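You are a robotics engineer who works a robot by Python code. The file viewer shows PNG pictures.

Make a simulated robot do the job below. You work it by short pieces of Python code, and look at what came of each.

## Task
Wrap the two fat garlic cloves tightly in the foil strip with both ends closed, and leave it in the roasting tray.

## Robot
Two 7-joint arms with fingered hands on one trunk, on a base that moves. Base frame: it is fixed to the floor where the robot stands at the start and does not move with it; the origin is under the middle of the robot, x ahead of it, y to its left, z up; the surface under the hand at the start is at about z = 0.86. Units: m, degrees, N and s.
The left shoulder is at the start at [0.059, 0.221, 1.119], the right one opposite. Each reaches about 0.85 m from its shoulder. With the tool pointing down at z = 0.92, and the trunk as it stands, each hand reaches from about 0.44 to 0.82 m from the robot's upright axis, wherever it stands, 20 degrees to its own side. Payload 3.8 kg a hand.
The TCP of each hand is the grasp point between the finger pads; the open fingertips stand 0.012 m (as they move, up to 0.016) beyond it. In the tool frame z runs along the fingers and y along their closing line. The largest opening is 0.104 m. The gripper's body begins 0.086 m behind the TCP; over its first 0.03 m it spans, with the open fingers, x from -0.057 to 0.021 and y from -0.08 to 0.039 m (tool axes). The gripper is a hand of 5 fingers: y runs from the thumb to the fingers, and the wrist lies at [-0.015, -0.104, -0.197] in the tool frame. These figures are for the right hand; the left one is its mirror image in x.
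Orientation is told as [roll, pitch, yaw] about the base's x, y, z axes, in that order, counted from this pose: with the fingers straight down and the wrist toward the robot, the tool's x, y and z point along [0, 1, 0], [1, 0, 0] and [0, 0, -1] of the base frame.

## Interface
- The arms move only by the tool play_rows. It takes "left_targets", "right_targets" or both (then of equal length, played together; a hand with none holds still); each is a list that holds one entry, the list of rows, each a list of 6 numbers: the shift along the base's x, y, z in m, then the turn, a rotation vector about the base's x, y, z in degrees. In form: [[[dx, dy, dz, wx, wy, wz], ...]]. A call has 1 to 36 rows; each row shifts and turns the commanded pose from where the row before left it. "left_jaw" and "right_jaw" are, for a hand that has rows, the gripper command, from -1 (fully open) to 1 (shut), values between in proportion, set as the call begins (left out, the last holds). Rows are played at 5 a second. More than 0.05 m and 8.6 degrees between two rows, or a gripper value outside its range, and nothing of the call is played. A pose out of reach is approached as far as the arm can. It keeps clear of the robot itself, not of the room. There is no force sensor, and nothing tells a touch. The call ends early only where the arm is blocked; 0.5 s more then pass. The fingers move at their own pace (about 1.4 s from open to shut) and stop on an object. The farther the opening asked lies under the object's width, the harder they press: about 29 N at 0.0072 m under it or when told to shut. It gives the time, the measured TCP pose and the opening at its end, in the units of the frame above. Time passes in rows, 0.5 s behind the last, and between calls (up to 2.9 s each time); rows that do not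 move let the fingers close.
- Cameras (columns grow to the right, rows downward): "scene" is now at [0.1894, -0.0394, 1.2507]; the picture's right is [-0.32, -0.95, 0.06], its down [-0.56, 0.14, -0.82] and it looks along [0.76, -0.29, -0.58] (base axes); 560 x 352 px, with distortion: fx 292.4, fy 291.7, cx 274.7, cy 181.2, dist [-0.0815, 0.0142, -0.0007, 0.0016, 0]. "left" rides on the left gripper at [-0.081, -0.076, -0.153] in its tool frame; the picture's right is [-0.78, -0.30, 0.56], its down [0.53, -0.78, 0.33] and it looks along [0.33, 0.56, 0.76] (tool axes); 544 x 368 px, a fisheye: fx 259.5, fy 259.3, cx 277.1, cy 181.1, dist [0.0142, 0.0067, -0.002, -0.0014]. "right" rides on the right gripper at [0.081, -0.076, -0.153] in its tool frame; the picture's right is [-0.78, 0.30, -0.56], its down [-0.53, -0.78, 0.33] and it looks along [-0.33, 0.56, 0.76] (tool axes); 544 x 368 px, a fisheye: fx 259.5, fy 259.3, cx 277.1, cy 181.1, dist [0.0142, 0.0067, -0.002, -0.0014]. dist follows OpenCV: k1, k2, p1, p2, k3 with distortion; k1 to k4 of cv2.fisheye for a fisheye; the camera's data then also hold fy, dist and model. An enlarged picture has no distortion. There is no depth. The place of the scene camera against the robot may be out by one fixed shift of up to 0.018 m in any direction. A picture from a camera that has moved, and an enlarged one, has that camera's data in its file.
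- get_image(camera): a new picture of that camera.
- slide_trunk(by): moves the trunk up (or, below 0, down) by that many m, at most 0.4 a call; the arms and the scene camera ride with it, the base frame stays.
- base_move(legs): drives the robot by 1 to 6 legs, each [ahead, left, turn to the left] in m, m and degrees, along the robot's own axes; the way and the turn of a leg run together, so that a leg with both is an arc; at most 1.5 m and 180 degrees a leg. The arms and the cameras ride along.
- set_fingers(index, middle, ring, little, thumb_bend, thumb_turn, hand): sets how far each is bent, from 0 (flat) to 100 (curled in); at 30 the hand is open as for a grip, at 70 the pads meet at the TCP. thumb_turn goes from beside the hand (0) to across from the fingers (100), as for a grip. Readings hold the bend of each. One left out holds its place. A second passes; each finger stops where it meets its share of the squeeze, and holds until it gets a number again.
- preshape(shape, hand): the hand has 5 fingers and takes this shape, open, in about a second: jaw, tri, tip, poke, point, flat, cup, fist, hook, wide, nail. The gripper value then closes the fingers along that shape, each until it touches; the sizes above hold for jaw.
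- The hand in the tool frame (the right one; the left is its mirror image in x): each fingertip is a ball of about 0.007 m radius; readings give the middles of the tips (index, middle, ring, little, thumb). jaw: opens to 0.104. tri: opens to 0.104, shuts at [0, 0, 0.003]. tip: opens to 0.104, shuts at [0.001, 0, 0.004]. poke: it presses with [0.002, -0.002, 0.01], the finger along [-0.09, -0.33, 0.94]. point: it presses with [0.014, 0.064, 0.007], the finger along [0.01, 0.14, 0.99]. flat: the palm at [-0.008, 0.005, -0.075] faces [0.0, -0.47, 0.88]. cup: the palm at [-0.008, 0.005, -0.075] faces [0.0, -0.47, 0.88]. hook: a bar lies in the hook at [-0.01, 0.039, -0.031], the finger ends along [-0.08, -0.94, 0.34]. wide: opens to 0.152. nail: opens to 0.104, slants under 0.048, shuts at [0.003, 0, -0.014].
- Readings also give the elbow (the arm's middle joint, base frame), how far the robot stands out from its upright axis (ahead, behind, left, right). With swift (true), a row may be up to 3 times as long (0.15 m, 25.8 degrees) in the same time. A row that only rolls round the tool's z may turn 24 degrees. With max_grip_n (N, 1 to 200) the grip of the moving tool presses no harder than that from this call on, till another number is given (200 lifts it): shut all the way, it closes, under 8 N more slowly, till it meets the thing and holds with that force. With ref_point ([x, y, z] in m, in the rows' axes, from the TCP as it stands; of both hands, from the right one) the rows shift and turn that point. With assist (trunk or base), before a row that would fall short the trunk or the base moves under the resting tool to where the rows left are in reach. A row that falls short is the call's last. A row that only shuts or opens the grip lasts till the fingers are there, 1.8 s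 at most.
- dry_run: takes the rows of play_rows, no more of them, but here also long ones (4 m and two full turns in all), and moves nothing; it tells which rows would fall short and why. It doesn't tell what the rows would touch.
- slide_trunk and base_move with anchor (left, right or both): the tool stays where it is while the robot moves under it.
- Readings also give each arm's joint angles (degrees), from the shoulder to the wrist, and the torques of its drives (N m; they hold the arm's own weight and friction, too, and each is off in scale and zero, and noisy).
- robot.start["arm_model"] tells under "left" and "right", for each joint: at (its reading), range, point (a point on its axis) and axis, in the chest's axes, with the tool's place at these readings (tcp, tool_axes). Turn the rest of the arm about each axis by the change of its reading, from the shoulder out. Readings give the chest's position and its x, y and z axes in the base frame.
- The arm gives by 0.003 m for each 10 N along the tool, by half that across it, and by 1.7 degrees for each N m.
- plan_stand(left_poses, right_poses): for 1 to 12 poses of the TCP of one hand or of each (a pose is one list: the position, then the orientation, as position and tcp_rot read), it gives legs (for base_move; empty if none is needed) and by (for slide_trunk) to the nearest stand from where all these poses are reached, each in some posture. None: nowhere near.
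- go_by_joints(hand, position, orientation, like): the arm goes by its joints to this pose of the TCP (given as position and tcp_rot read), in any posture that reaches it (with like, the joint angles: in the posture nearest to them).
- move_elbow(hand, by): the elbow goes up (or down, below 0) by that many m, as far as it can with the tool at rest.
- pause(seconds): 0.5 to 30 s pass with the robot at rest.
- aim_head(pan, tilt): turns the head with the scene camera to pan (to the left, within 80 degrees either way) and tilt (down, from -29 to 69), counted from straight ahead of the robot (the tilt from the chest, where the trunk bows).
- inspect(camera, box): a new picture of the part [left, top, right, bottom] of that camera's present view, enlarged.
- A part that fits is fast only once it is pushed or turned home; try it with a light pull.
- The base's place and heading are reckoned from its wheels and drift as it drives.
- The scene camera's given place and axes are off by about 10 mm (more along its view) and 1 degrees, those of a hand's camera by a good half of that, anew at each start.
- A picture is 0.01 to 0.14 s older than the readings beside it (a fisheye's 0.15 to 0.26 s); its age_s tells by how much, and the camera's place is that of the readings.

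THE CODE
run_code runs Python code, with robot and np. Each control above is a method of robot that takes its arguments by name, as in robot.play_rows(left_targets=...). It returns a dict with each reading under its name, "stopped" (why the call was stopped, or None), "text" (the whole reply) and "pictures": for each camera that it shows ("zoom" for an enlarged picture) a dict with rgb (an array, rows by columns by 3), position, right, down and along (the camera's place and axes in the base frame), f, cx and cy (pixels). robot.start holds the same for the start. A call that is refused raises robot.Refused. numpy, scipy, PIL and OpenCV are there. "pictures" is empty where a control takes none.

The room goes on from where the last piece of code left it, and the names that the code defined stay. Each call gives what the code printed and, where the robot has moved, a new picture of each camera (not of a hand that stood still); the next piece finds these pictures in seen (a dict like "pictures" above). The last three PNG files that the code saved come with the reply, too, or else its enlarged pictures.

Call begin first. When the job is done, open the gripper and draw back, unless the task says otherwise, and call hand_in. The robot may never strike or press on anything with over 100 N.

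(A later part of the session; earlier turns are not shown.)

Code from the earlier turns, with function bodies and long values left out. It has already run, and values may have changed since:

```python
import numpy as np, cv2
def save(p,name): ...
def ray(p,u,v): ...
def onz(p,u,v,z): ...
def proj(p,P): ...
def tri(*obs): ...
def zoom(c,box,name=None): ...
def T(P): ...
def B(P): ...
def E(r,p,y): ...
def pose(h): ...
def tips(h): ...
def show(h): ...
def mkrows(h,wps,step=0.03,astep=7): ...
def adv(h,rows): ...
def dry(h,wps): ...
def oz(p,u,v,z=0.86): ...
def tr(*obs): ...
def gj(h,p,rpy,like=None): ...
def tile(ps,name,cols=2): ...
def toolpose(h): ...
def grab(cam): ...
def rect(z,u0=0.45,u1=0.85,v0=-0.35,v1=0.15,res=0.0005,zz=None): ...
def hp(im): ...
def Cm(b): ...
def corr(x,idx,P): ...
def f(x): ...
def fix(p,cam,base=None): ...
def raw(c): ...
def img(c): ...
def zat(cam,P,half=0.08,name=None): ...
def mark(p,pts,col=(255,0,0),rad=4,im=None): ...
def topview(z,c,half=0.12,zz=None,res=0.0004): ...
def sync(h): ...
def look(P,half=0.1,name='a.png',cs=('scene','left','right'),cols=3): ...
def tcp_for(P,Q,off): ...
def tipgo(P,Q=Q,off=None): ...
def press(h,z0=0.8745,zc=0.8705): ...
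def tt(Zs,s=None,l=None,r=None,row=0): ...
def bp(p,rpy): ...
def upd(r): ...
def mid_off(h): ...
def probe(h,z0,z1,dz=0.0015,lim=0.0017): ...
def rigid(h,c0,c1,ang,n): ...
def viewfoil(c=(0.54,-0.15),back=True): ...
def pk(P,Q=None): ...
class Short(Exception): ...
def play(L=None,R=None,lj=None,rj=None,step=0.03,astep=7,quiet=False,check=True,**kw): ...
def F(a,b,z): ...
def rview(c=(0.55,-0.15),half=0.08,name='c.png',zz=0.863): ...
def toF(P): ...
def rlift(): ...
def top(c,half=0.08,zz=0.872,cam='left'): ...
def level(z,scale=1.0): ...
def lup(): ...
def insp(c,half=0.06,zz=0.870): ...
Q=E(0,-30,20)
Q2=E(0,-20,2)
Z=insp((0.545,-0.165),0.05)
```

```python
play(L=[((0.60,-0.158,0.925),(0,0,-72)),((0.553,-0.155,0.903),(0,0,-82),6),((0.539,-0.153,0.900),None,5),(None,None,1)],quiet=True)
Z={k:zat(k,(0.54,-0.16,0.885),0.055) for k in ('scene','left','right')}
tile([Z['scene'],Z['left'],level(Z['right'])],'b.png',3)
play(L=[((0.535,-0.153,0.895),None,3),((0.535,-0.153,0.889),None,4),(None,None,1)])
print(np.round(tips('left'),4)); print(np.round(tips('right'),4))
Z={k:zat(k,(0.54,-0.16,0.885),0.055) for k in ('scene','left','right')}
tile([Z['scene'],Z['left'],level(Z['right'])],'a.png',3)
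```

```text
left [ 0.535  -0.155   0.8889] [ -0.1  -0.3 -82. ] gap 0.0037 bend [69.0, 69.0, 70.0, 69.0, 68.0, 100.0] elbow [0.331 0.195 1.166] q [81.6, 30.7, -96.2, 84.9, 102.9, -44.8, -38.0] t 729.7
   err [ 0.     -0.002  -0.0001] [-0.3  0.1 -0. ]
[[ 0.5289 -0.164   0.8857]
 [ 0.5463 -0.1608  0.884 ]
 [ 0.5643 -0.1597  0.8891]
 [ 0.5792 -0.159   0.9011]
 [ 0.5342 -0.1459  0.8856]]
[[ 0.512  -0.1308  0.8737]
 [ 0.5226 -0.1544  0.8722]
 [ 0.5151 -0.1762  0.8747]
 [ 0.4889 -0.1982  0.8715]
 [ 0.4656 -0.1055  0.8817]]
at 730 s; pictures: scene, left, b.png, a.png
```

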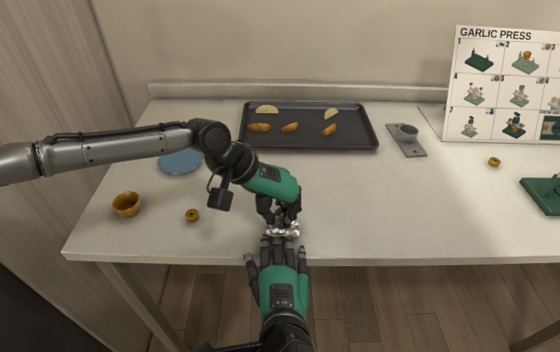

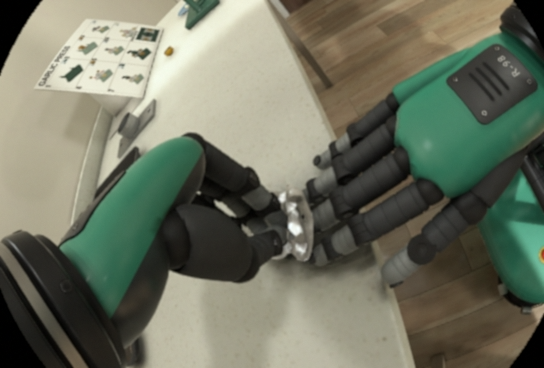

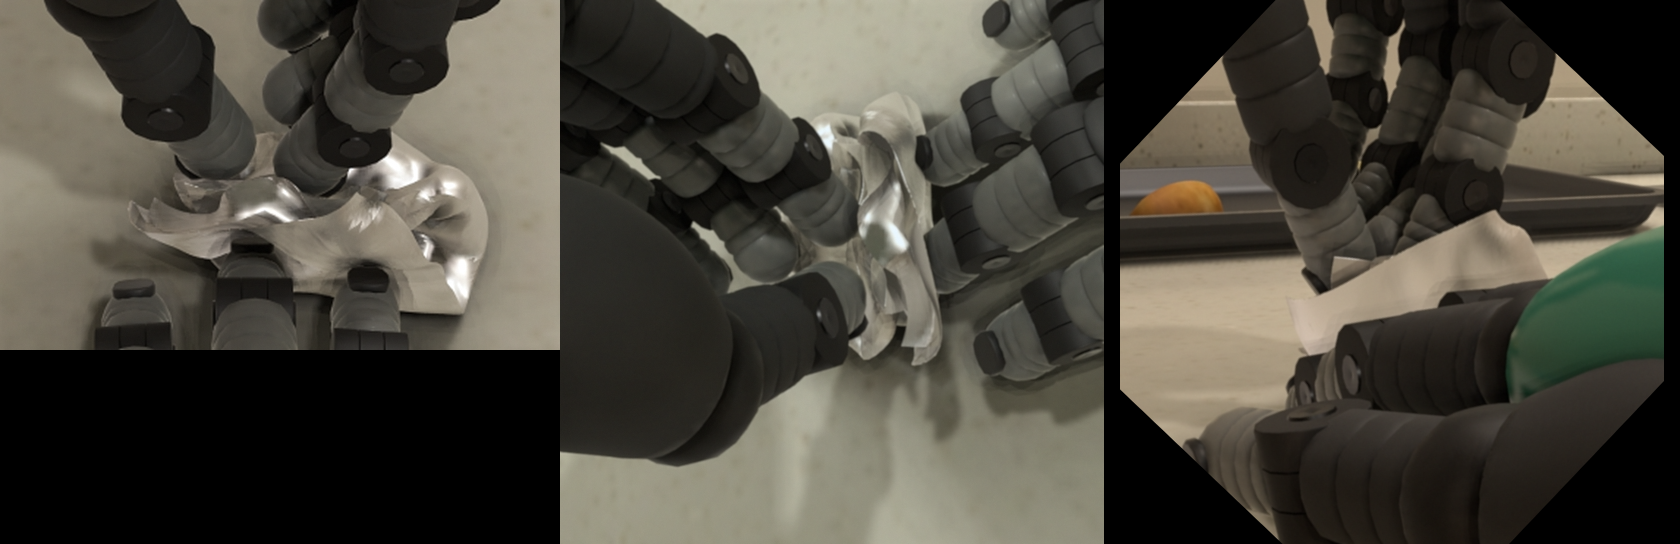

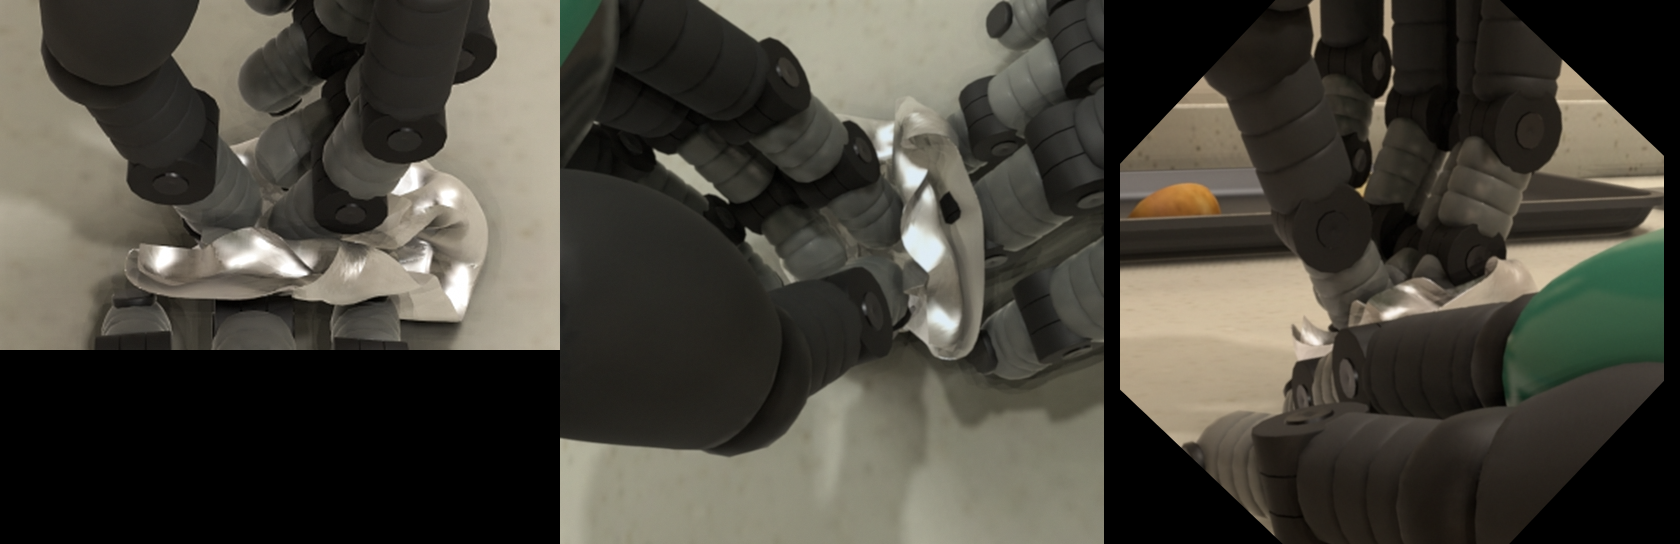

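```python
play(L=[((0.537,-0.153,0.900),None,4),((0.540,-0.153,0.925),None,4),((0.60,-0.158,0.935),(0,0,-68)),((0.645,-0.158,0.925),(0,0,-55)),(None,None,2)],quiet=True)
Z=insp((0.535,-0.165),0.05)
```

```text
at 734 s; pictures: scene, left, a.png
```

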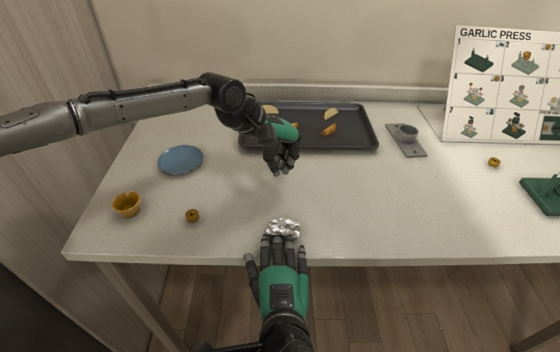

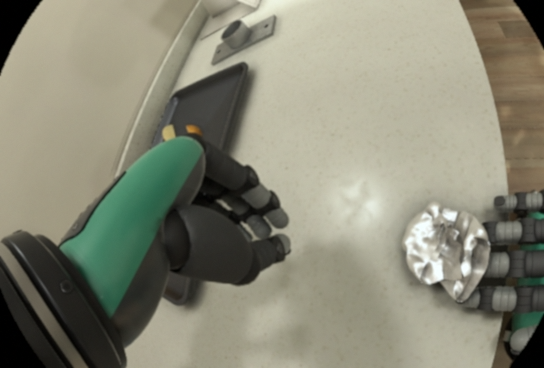

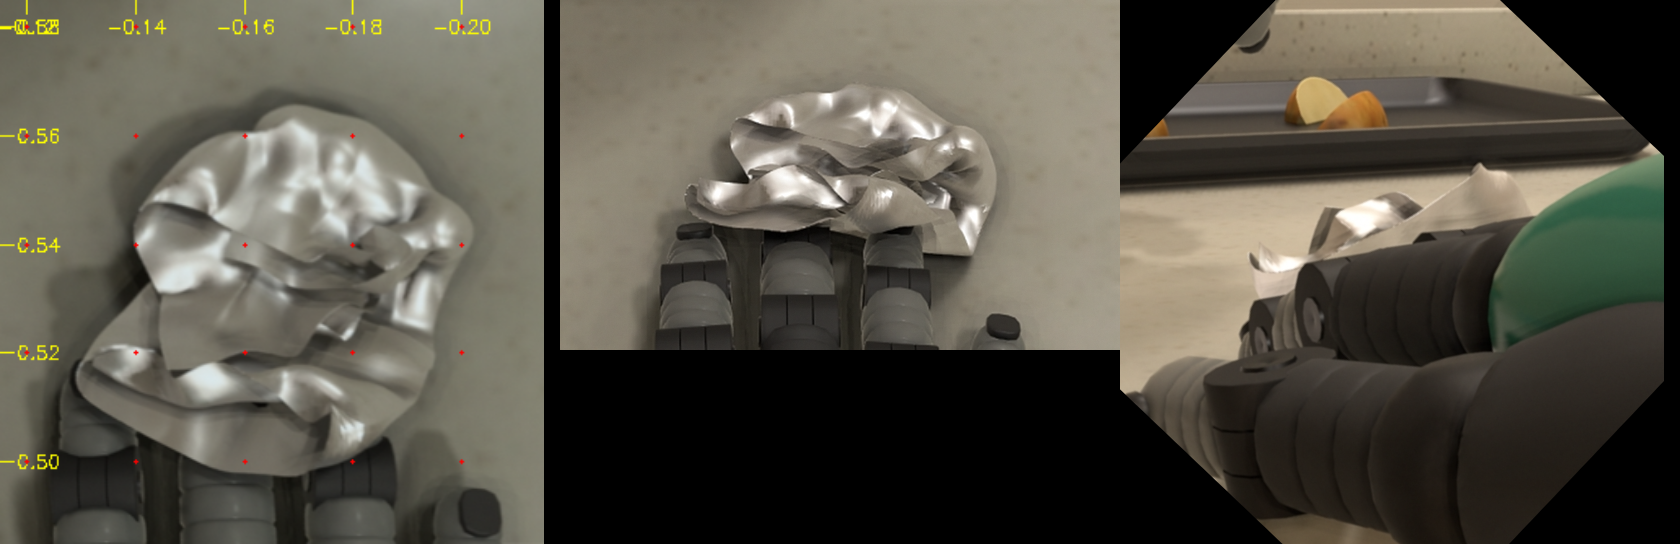

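```python
play(L=[((0.59,-0.166,0.915),(0,0,-80)),((0.565,-0.167,0.90),(0,0,-88),5),((0.564,-0.167,0.884),None,6),(None,None,1)],lj=0.8,max_grip_n=10)
print(np.round(tips('left'),4))
Z={k:zat(k,(0.54,-0.165,0.882),0.055) for k in ('scene','left','right')}
tile([Z['scene'],Z['left'],level(Z['right'])],'b.png',3)
play(R=[tipgo((0.518,-0.153,0.877),Q2)+(3,),tipgo((0.518,-0.154,0.887),Q2)+(5,),tipgo((0.524,-0.155,0.892),Q2)+(4,),(None,None,1)])
print(np.round(tips('right'),4))
Z={k:zat(k,(0.54,-0.165,0.882),0.055) for k in ('scene','left','right')}
tile([Z['scene'],Z['left'],level(Z['right'])],'a.png',3)
```

```text
left [ 0.5632 -0.1688  0.8837] [  0.1  -0.3 -88. ] gap 0.0105 bend [65.0, 66.0, 66.0, 66.0, 66.0, 100.0] elbow [0.344 0.159 1.151] q [78.6, 22.7, -91.6, 70.6, 108.0, -51.8, -51.9] t 737.7
   err [-0.0008 -0.0018 -0.0003] [-0.3 -0.1  0. ]
[[ 0.5575 -0.1822  0.8792]
 [ 0.5739 -0.1802  0.8803]
 [ 0.5917 -0.1812  0.8842]
 [ 0.6058 -0.181   0.8958]
 [ 0.5626 -0.1557  0.881 ]]
right [ 0.4307 -0.1475  0.8363] [ -0.  -20.    2.1] gap 0.0959 bend [0.0, 0.0, 0.0, 2.0, 70.0, 0.0] elbow [ 0.041 -0.407  0.939] q [-6.5, 11.0, -45.2, 119.0, -40.9, -63.3, 49.7] t 741.2
   err [-0.0002  0.0008 -0.0003] [-0.  -0.   0.1]
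[[ 0.5122 -0.132   0.8917]
 [ 0.5237 -0.1549  0.8912]
 [ 0.5154 -0.1773  0.8927]
 [ 0.491  -0.2004  0.8924]
 [ 0.4657 -0.1068  0.8997]]
at 742 s; pictures: scene, right, left, b.png, a.png
```

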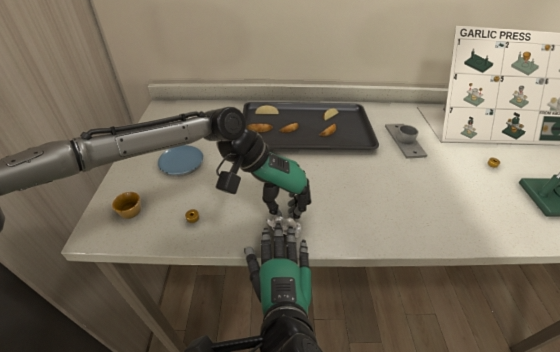

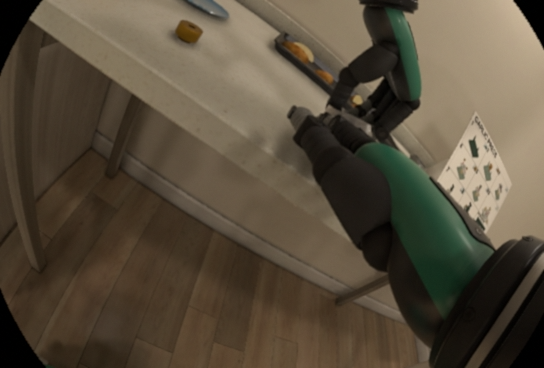

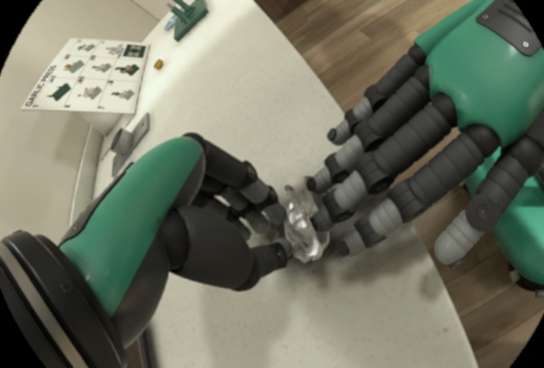

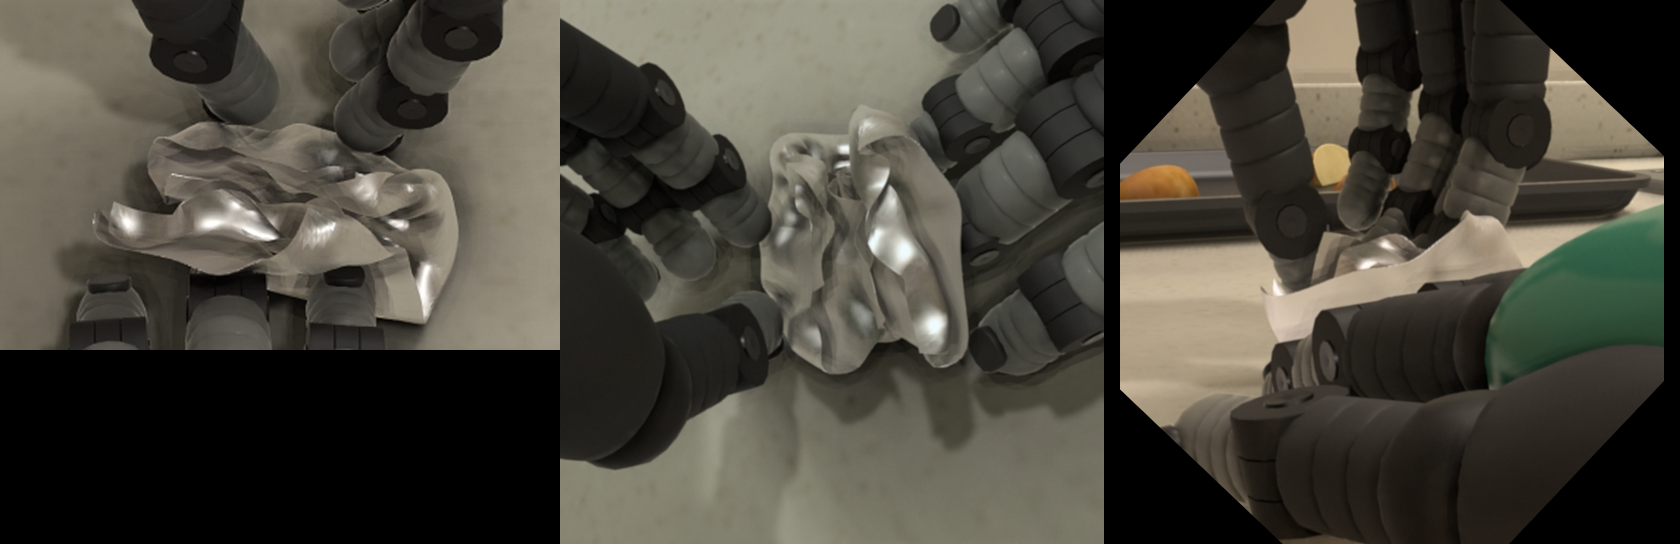

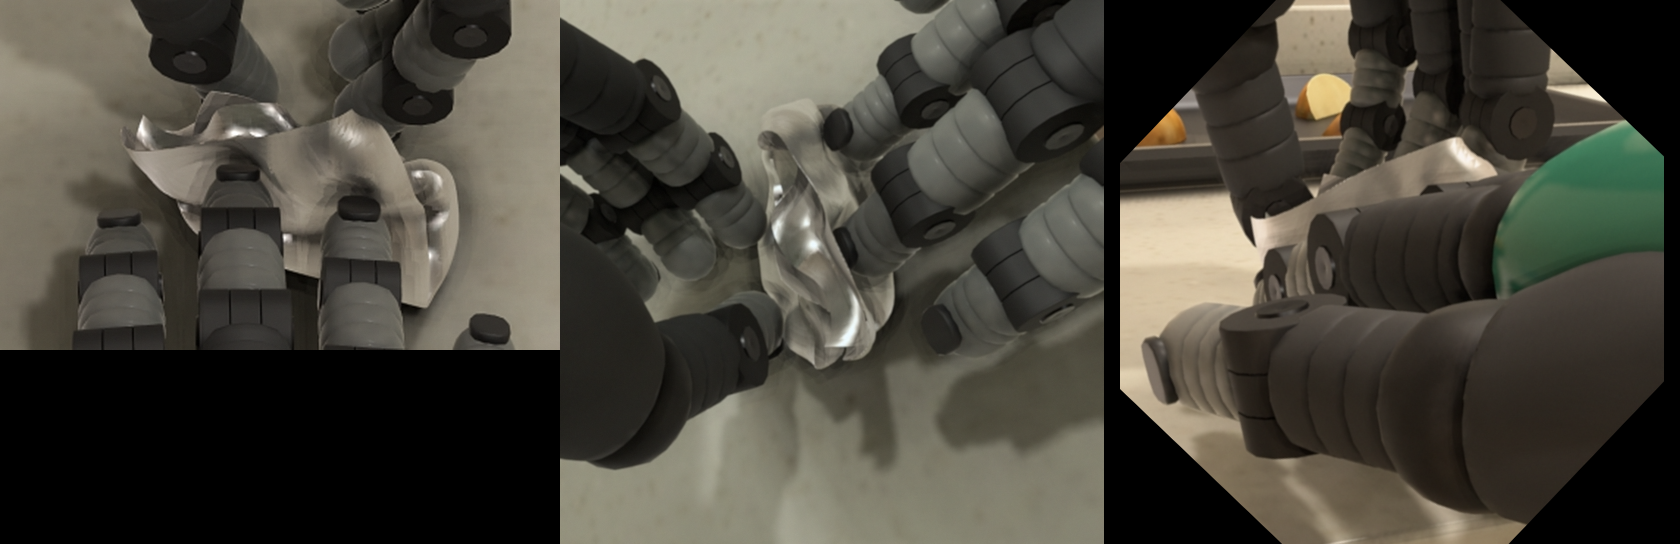

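```python
Q3=E(0,-26,6)
play(R=[tipgo((0.527,-0.156,0.898),Q3)+(4,),tipgo((0.539,-0.156,0.898),Q3)+(5,),(None,None,1)])
print(np.round(tips('right'),4))
Z={k:zat(k,(0.54,-0.165,0.882),0.055) for k in ('scene','left','right')}
tile([Z['scene'],Z['left'],level(Z['right'])],'a.png',3)
```

```text
right [ 0.4532 -0.1556  0.8351] [ -0.2 -26.1   6. ] gap 0.0959 bend [0.0, 0.0, 0.0, 2.0, 70.0, 0.0] elbow [ 0.05  -0.43   0.937] q [-5.0, 15.8, -44.6, 117.3, -41.8, -54.8, 53.5] t 745.3
   err [ 0.0013 -0.0004  0.0019] [-0.2 -0.1 -0.1]
[[ 0.5272 -0.1351  0.8988]
 [ 0.5402 -0.1572  0.8996]
 [ 0.5333 -0.1801  0.9001]
 [ 0.5095 -0.204   0.8967]
 [ 0.4786 -0.1131  0.9019]]
at 746 s; pictures: scene, right, a.png
```

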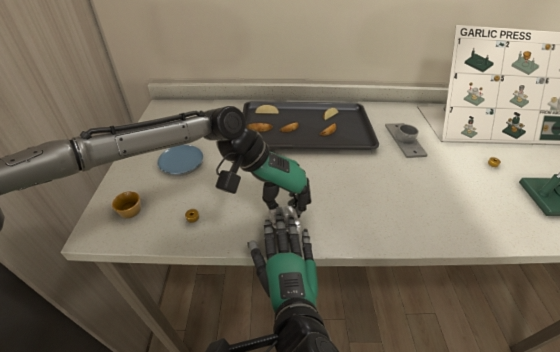

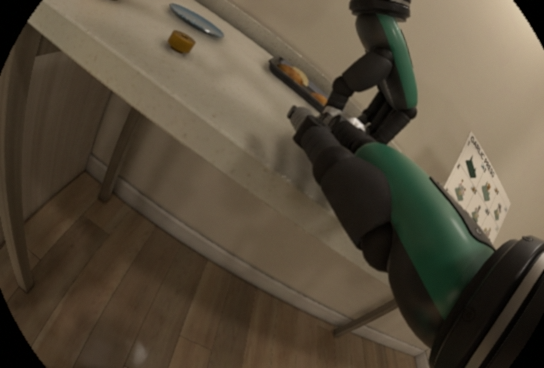

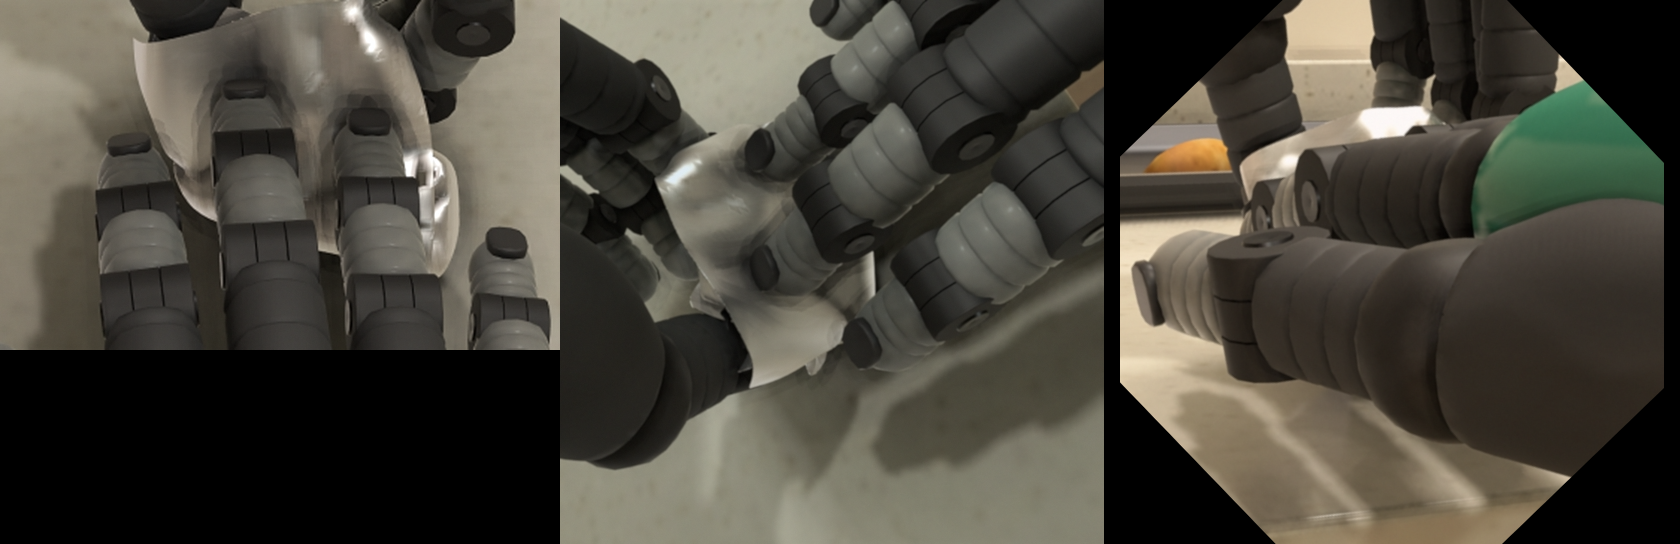

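```python
play(R=[tipgo((0.540,-0.156,0.891),Q3)+(5,),(None,None,1)])
print(np.round(tips('right'),4))
play(L=[((0.578,-0.167,0.881),None,5),((0.60,-0.167,0.881),None,4),((0.615,-0.167,0.89),(0,0,-80),3),(None,None,1)],quiet=True)
Z={k:zat(k,(0.55,-0.165,0.882),0.055) for k in ('scene','left','right')}
tile([Z['scene'],Z['left'],level(Z['right'])],'a.png',3)
```

```text
right [ 0.4532 -0.1559  0.8273] [ -0.2 -26.2   6. ] gap 0.0959 bend [0.0, 0.0, 0.0, 3.0, 70.0, 0.0] elbow [ 0.05  -0.428  0.936] q [-5.1, 15.7, -44.5, 115.9, -42.6, -53.6, 54.6] t 748.7
   err [ 0.0003 -0.0007  0.0011] [-0.2 -0.2 -0.1]
[[ 0.527  -0.1355  0.8912]
 [ 0.5405 -0.1567  0.8911]
 [ 0.5331 -0.1805  0.8925]
 [ 0.5093 -0.2044  0.889 ]
 [ 0.4784 -0.1135  0.8942]]
at 752 s; pictures: scene, right, left, a.png
```

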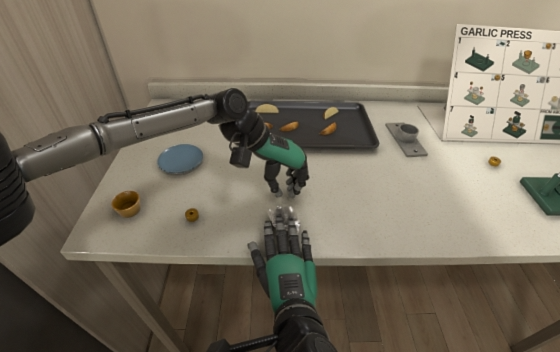

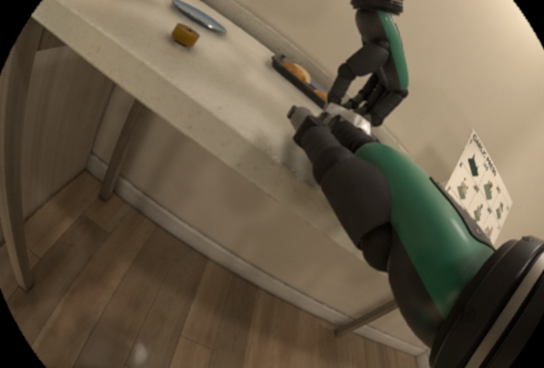

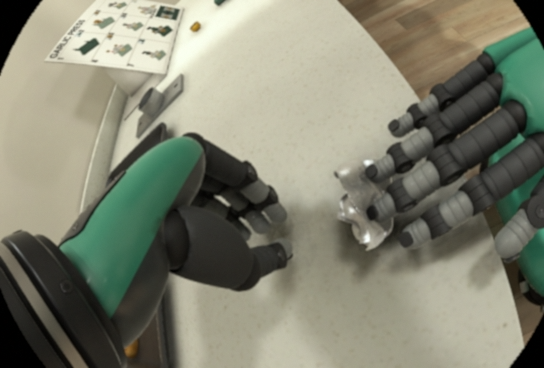

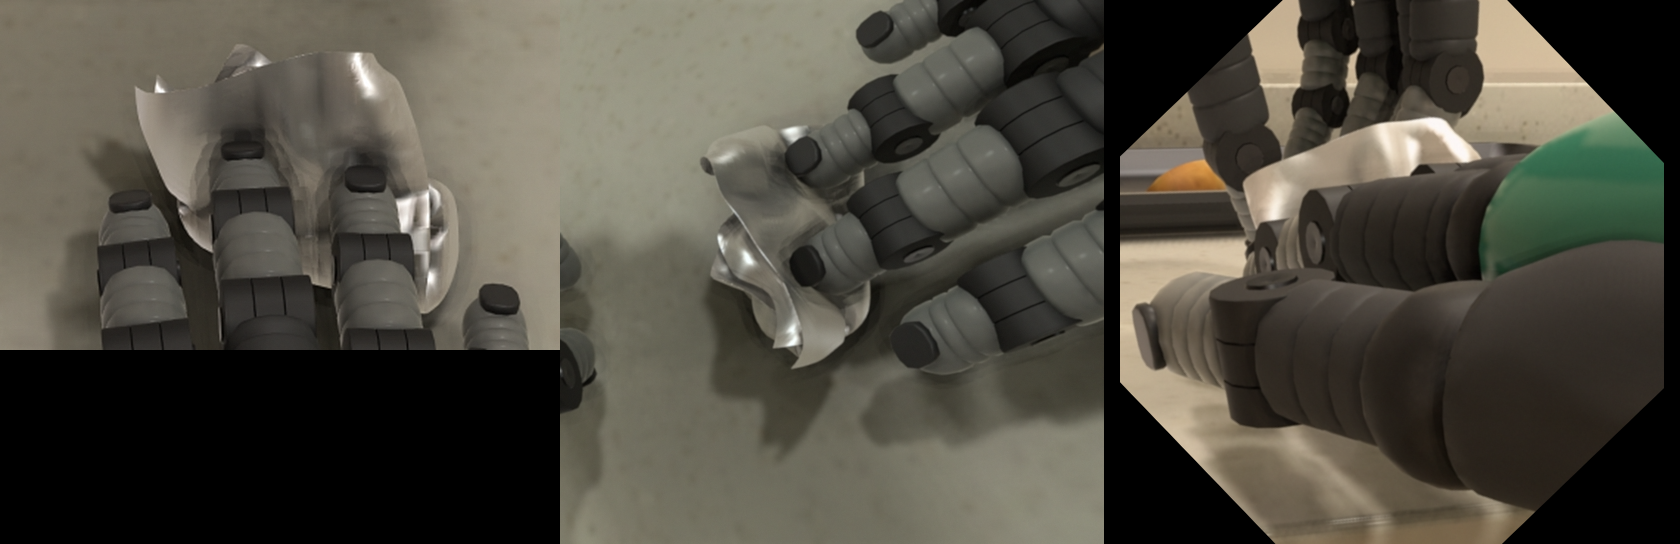

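```python
Q4=E(0,-29,8)
play(R=[tipgo((0.540,-0.157,0.905),Q3)+(4,),tipgo((0.546,-0.157,0.914),Q4)+(3,),tipgo((0.560,-0.157,0.914),Q4)+(4,),(None,None,1)],quiet=True)
Z={k:zat(k,(0.555,-0.165,0.885),0.055) for k in ('scene','left','right')}
tile([Z['scene'],Z['left'],level(Z['right'])],'b.png',3)
play(R=[tipgo((0.567,-0.157,0.903),Q4)+(4,),tipgo((0.571,-0.157,0.892),Q4)+(5,),(None,None,1)])
print(np.round(tips('right'),4))
Z={k:zat(k,(0.555,-0.165,0.882),0.055) for k in ('scene','left','right')}
tile([Z['scene'],Z['left'],level(Z['right'])],'a.png',3)
```

```text
right [ 0.4865 -0.1589  0.8227] [ -0.  -29.    8.1] gap 0.0959 bend [0.0, 0.0, 0.0, 2.0, 70.0, 0.0] elbow [ 0.076 -0.433  0.938] q [-1.1, 16.3, -42.9, 111.2, -40.8, -47.9, 55.5] t 756.8
   err [-0.0009 -0.0001 -0.0001] [-0.   0.   0.1]
[[ 0.5563 -0.1363  0.8902]
 [ 0.5704 -0.1586  0.8908]
 [ 0.5645 -0.1811  0.8902]
 [ 0.5427 -0.2063  0.8877]
 [ 0.5068 -0.1162  0.891 ]]
at 757 s; pictures: scene, right, b.png, a.png
```

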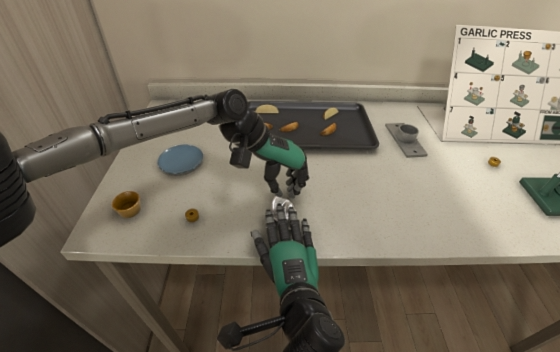

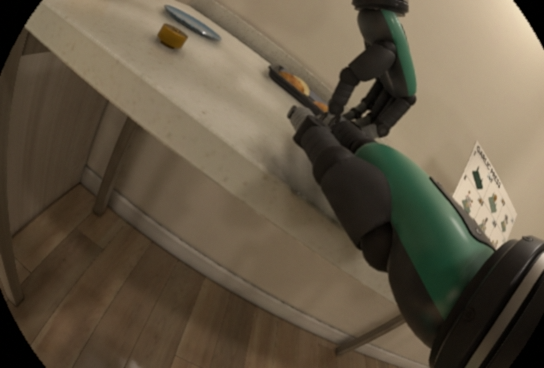

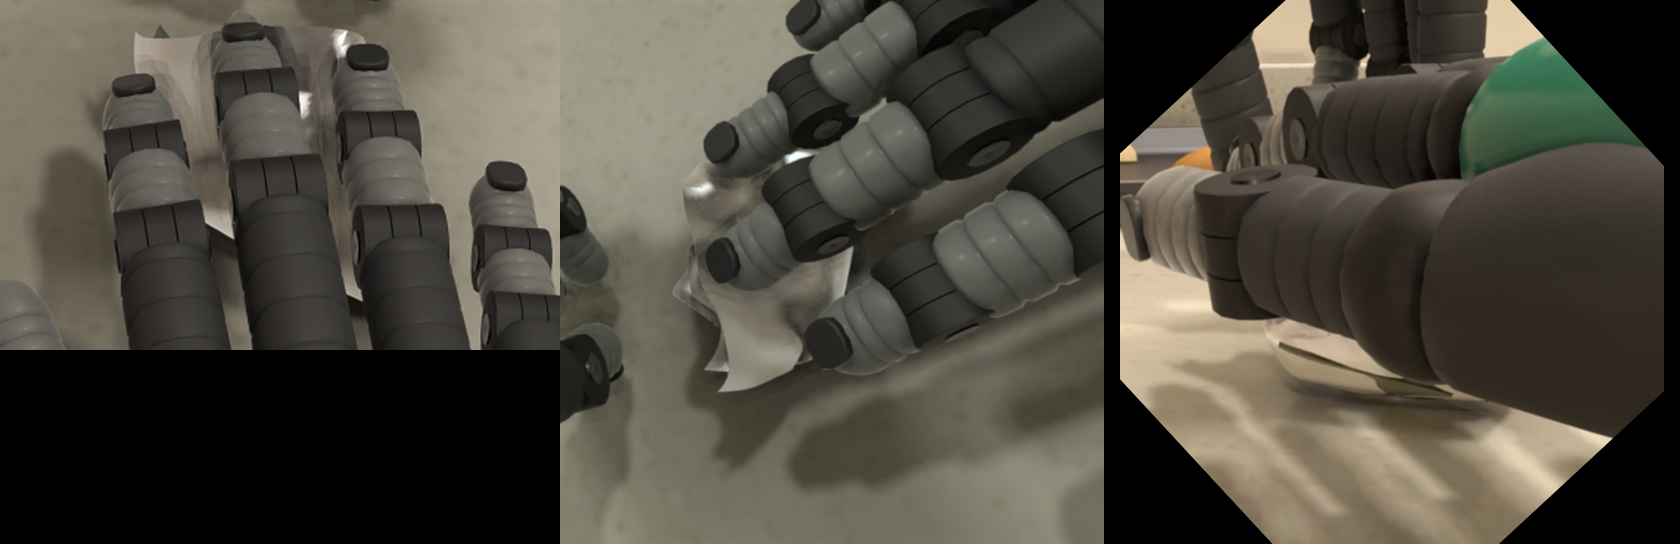

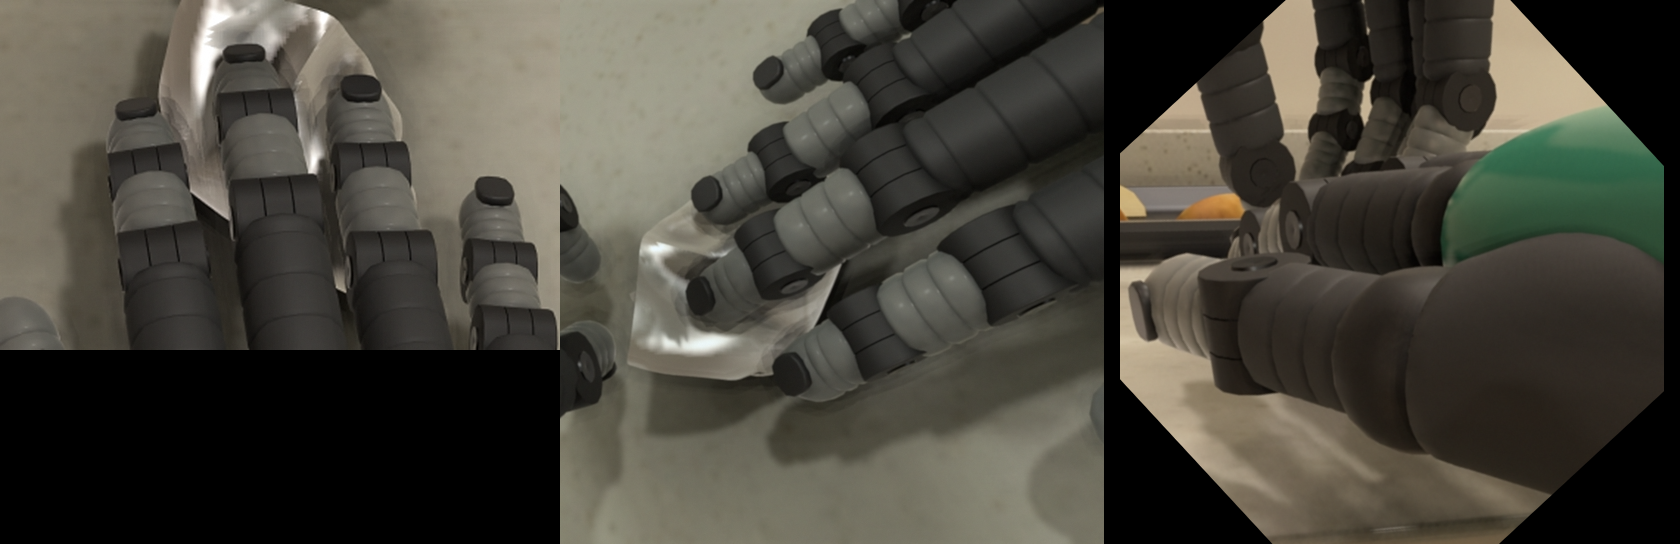

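```python
play(R=[tipgo((0.571,-0.157,0.888),Q4)+(3,),(None,None,2)])
print(np.round(tips('right'),4))
play(R=[tipgo((0.571,-0.157,0.90),Q4)+(4,),tipgo((0.571,-0.157,0.925),Q4)+(4,),tipgo((0.55,-0.24,0.925),Q),tipgo((0.555,-0.32,0.905),Q),(None,None,2)],
     L=[((0.63,-0.165,0.92),(0,0,-70),4),((0.68,-0.16,0.93),(0,0,-55)),(None,None,2)],quiet=True)
Z=insp((0.57,-0.165),0.05)
```

```text
right [ 0.4863 -0.1597  0.8199] [ -0.1 -28.9   8.1] gap 0.0959 bend [0.0, 0.0, 0.0, 2.0, 70.0, 0.0] elbow [ 0.071 -0.434  0.938] q [-1.2, 16.3, -42.7, 110.7, -41.1, -47.3, 55.9] t 759.1
   err [-0.0011 -0.001   0.0011] [-0.1  0.1  0.1]
[[ 0.5562 -0.1371  0.8873]
 [ 0.5702 -0.1574  0.8885]
 [ 0.564  -0.1817  0.8879]
 [ 0.5412 -0.206   0.8857]
 [ 0.5067 -0.1169  0.8881]]
at 763 s; pictures: scene, right, left, a.png
```

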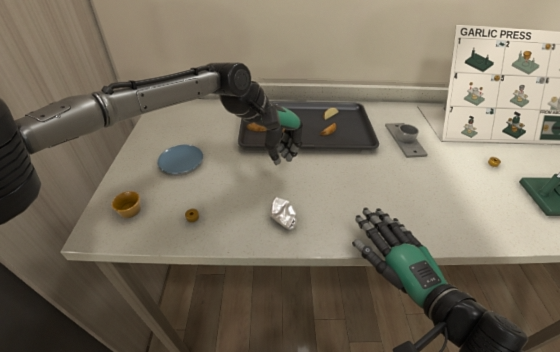

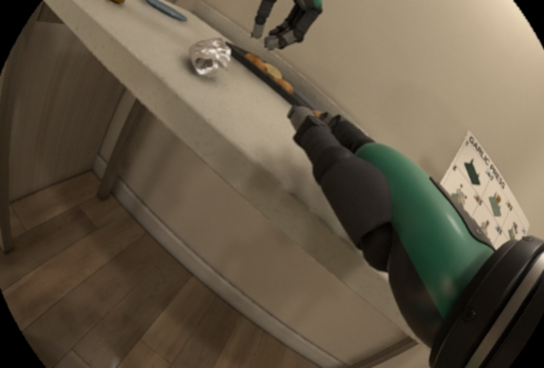

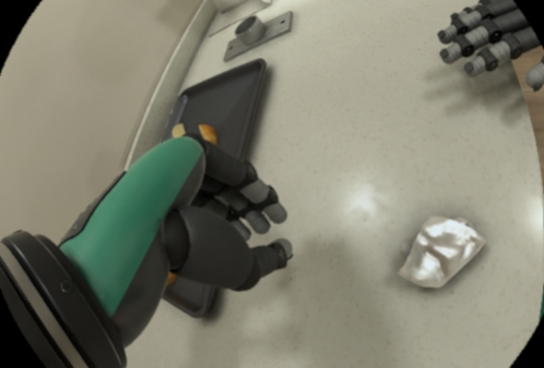

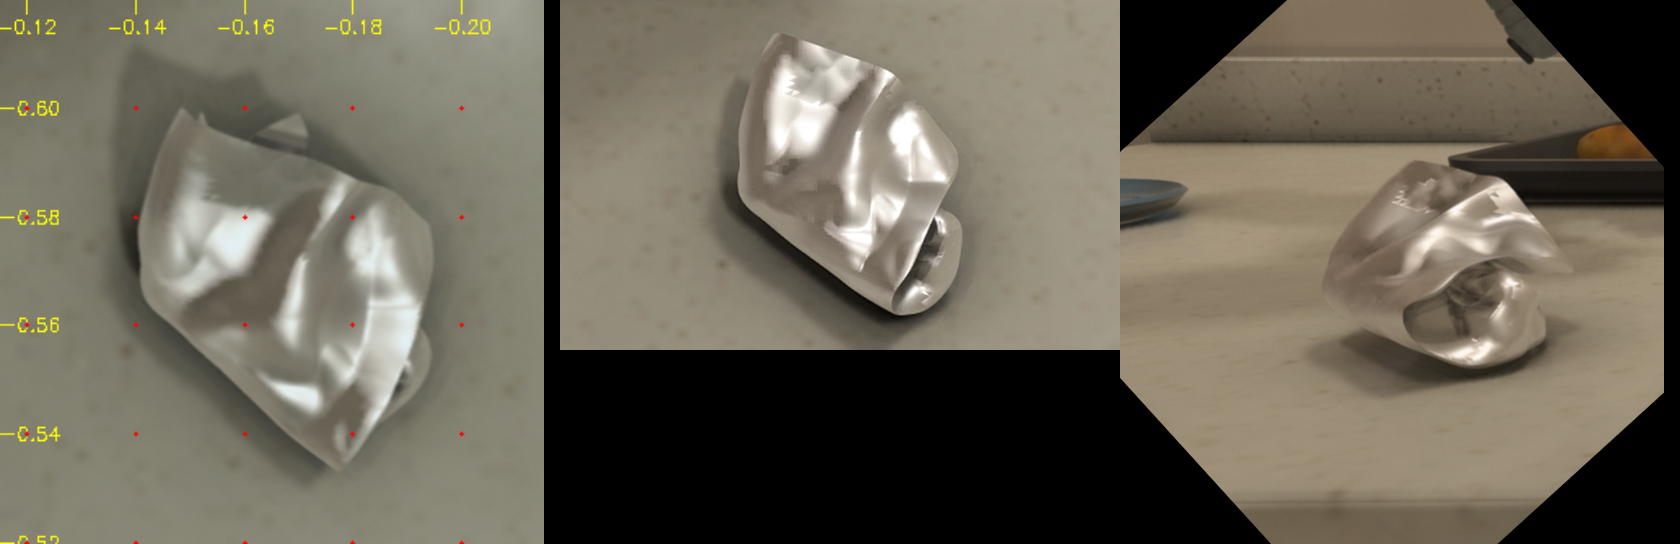

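```python
tile([Z['scene'],Z['left'],Z['right']],'a.png',3)
print({k:(T(Z[k]['position']).round(3)) for k in Z})
```

```text
{'scene': array([ 0.198, -0.152,  1.329]), 'right': array([ 0.317, -0.308,  0.929]), 'left': array([ 0.57 , -0.15 ,  1.079])}
at 763 s; pictures: a.png
```

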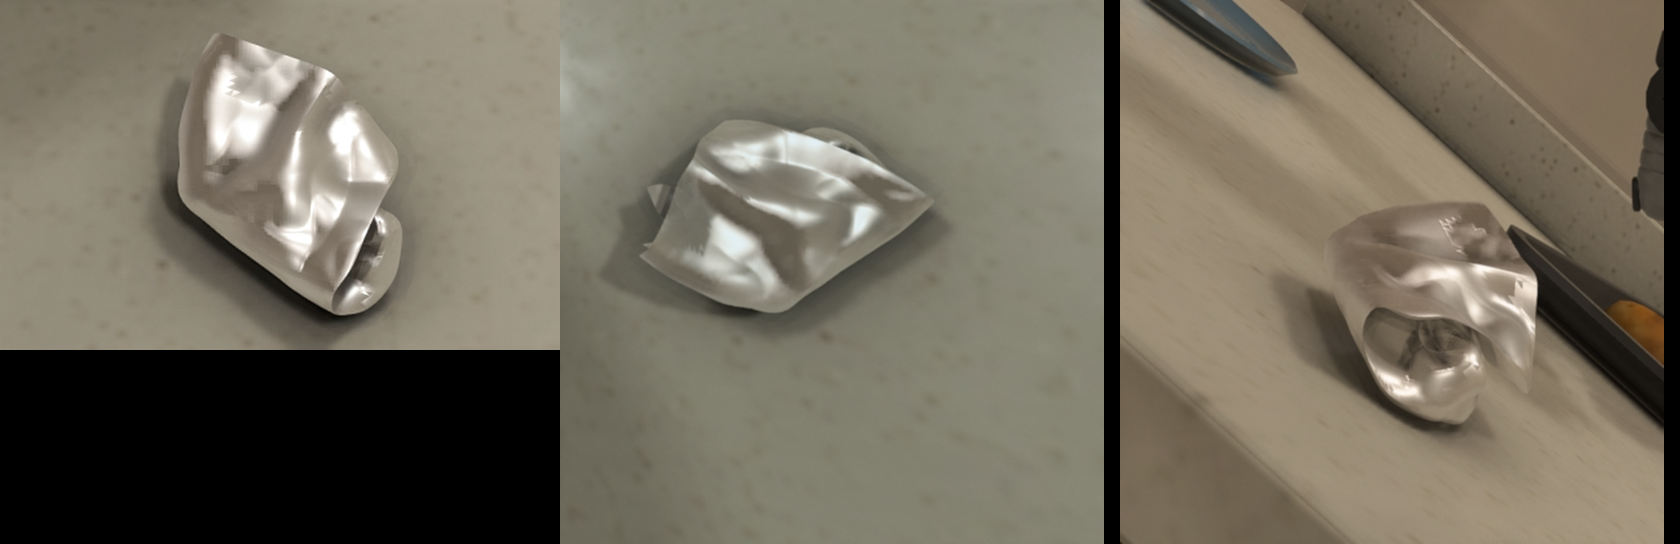

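```python
for n,a in dict(farleft=((217,33),(640,257),(1484,204)),farmid=((330,72),(695,160),(1535,275)),rc=((398,160),(727,121),(1528,393)),nr=((333,295),(933,201),(1365,330)),nl=((182,195),(785,310),(1325,245))).items():
    print(n,tt(Z,*a))
Q5=E(0,-28,70)
play(L=[((0.62,-0.08,0.95),(0,0,-45)),(None,None,1)],quiet=True)
play(R=[tipgo((0.60,-0.32,0.925),E(0,-28,40)),tipgo((0.68,-0.25,0.915),Q5),(None,None,2)])
Z={k:zat(k,(0.57,-0.168,0.878),0.05) for k in ('scene','left','right')}
tile([Z['scene'],Z['left'],level(Z['right'])],'a.png',3)
print(T(Z['right']['position']))
```

```text
farleft (array([ 0.596 , -0.1486,  0.8978]), [0.001, 0.0004, 0.0011])
farmid (array([ 0.5844, -0.1755,  0.896 ]), [0.0009, 0.0011, 0.0006])
rc (array([ 0.5771, -0.192 ,  0.8754]), [0.0009, 0.001, 0.0006])
nr (array([ 0.5353, -0.1763,  0.8734]), [0.002, 0.0013, 0.0015])
nl (array([ 0.5644, -0.1416,  0.8732]), [0.0012, 0.0011, 0.0007])
right [ 0.6422 -0.3256  0.8487] [  0.4 -28.   70. ] gap 0.0959 bend [0.0, 0.0, 0.0, 3.0, 70.0, 0.0] elbow [ 0.3   -0.526  1.123] q [70.0, 38.0, -94.9, 46.4, -12.8, 53.9, 74.0] t 767.2
   err [0.0003 0.0002 0.0015] [0.1 0.3 0.2]
[ 0.518  -0.4241  0.9475]
at 767 s; pictures: scene, right, left, a.png
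```

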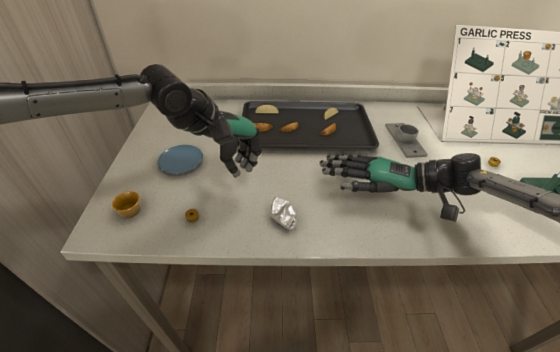

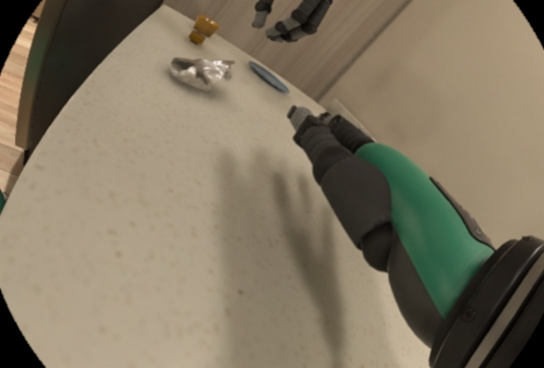

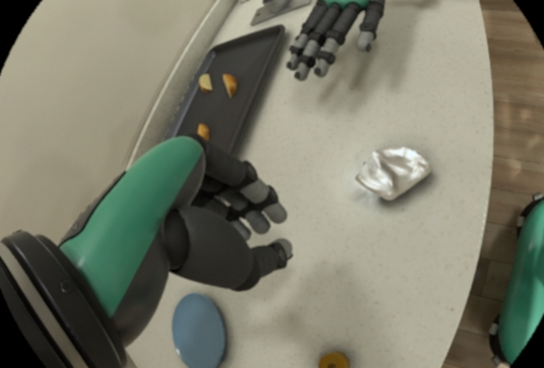

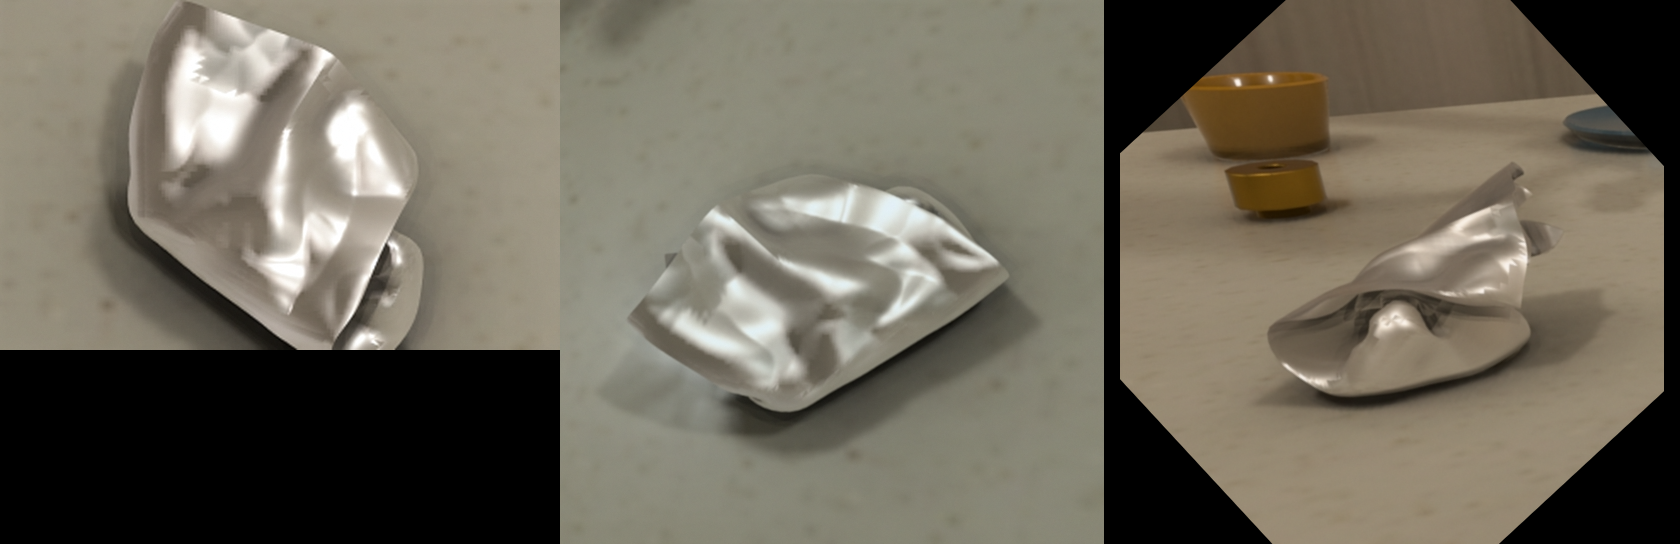

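```python
play(L=[((0.60,-0.13,0.945),(0,0,-30)),((0.570,-0.160,0.92),(0,0,-22),6),(None,None,2)],lj=0.85,max_grip_n=10)
print(np.round(tips('left'),4))
def v3(P,half=0.05,name='a.png'):
    Z={k:zat(k,P,half) for k in ('scene','left','right')}
    tile([Z['scene'],Z['left'],level(Z['right'])],name,3); return Z
play(L=[((0.571,-0.160,0.897),None,6),(None,None,1)],quiet=True)
v3((0.57,-0.165,0.88),name='b.png')
play(L=[((0.572,-0.160,0.888),None,4),(None,None,1)])
print(np.round(tips('left'),4))
Z=v3((0.57,-0.165,0.88))
```

```text
left [ 0.5682 -0.1621  0.9198] [ -0.1  -0.1 -22.1] gap 0.0061 bend [66.0, 67.0, 67.0, 67.0, 68.0, 100.0] elbow [0.344 0.173 1.22 ] q [94.5, 25.7, -108.6, 96.4, 53.1, -50.8, 66.2] t 769.5
   err [-0.0018 -0.0021 -0.0002] [-0.1 -0.1 -0.1]
[[ 0.576  -0.1717  0.9155]
 [ 0.5824 -0.1561  0.9166]
 [ 0.5896 -0.1406  0.9204]
 [ 0.5968 -0.1281  0.9318]
 [ 0.5571 -0.1578  0.9172]]
left [ 0.5725 -0.1635  0.888 ] [ -0.1  -0.1 -22.1] gap 0.0092 bend [66.0, 67.0, 67.0, 67.0, 66.0, 100.0] elbow [0.348 0.168 1.205] q [91.8, 24.1, -110.6, 93.4, 50.0, -48.1, 67.9] t 772.6
   err [ 0.0005 -0.0035  0.    ] [-0.1 -0.1 -0.1]
[[ 0.5802 -0.173   0.8837]
 [ 0.5867 -0.1575  0.8848]
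 [ 0.5938 -0.142   0.8886]
 [ 0.601  -0.1295  0.9   ]
 [ 0.5611 -0.159   0.8856]]
at 773 s; pictures: scene, left, b.png, a.png
```

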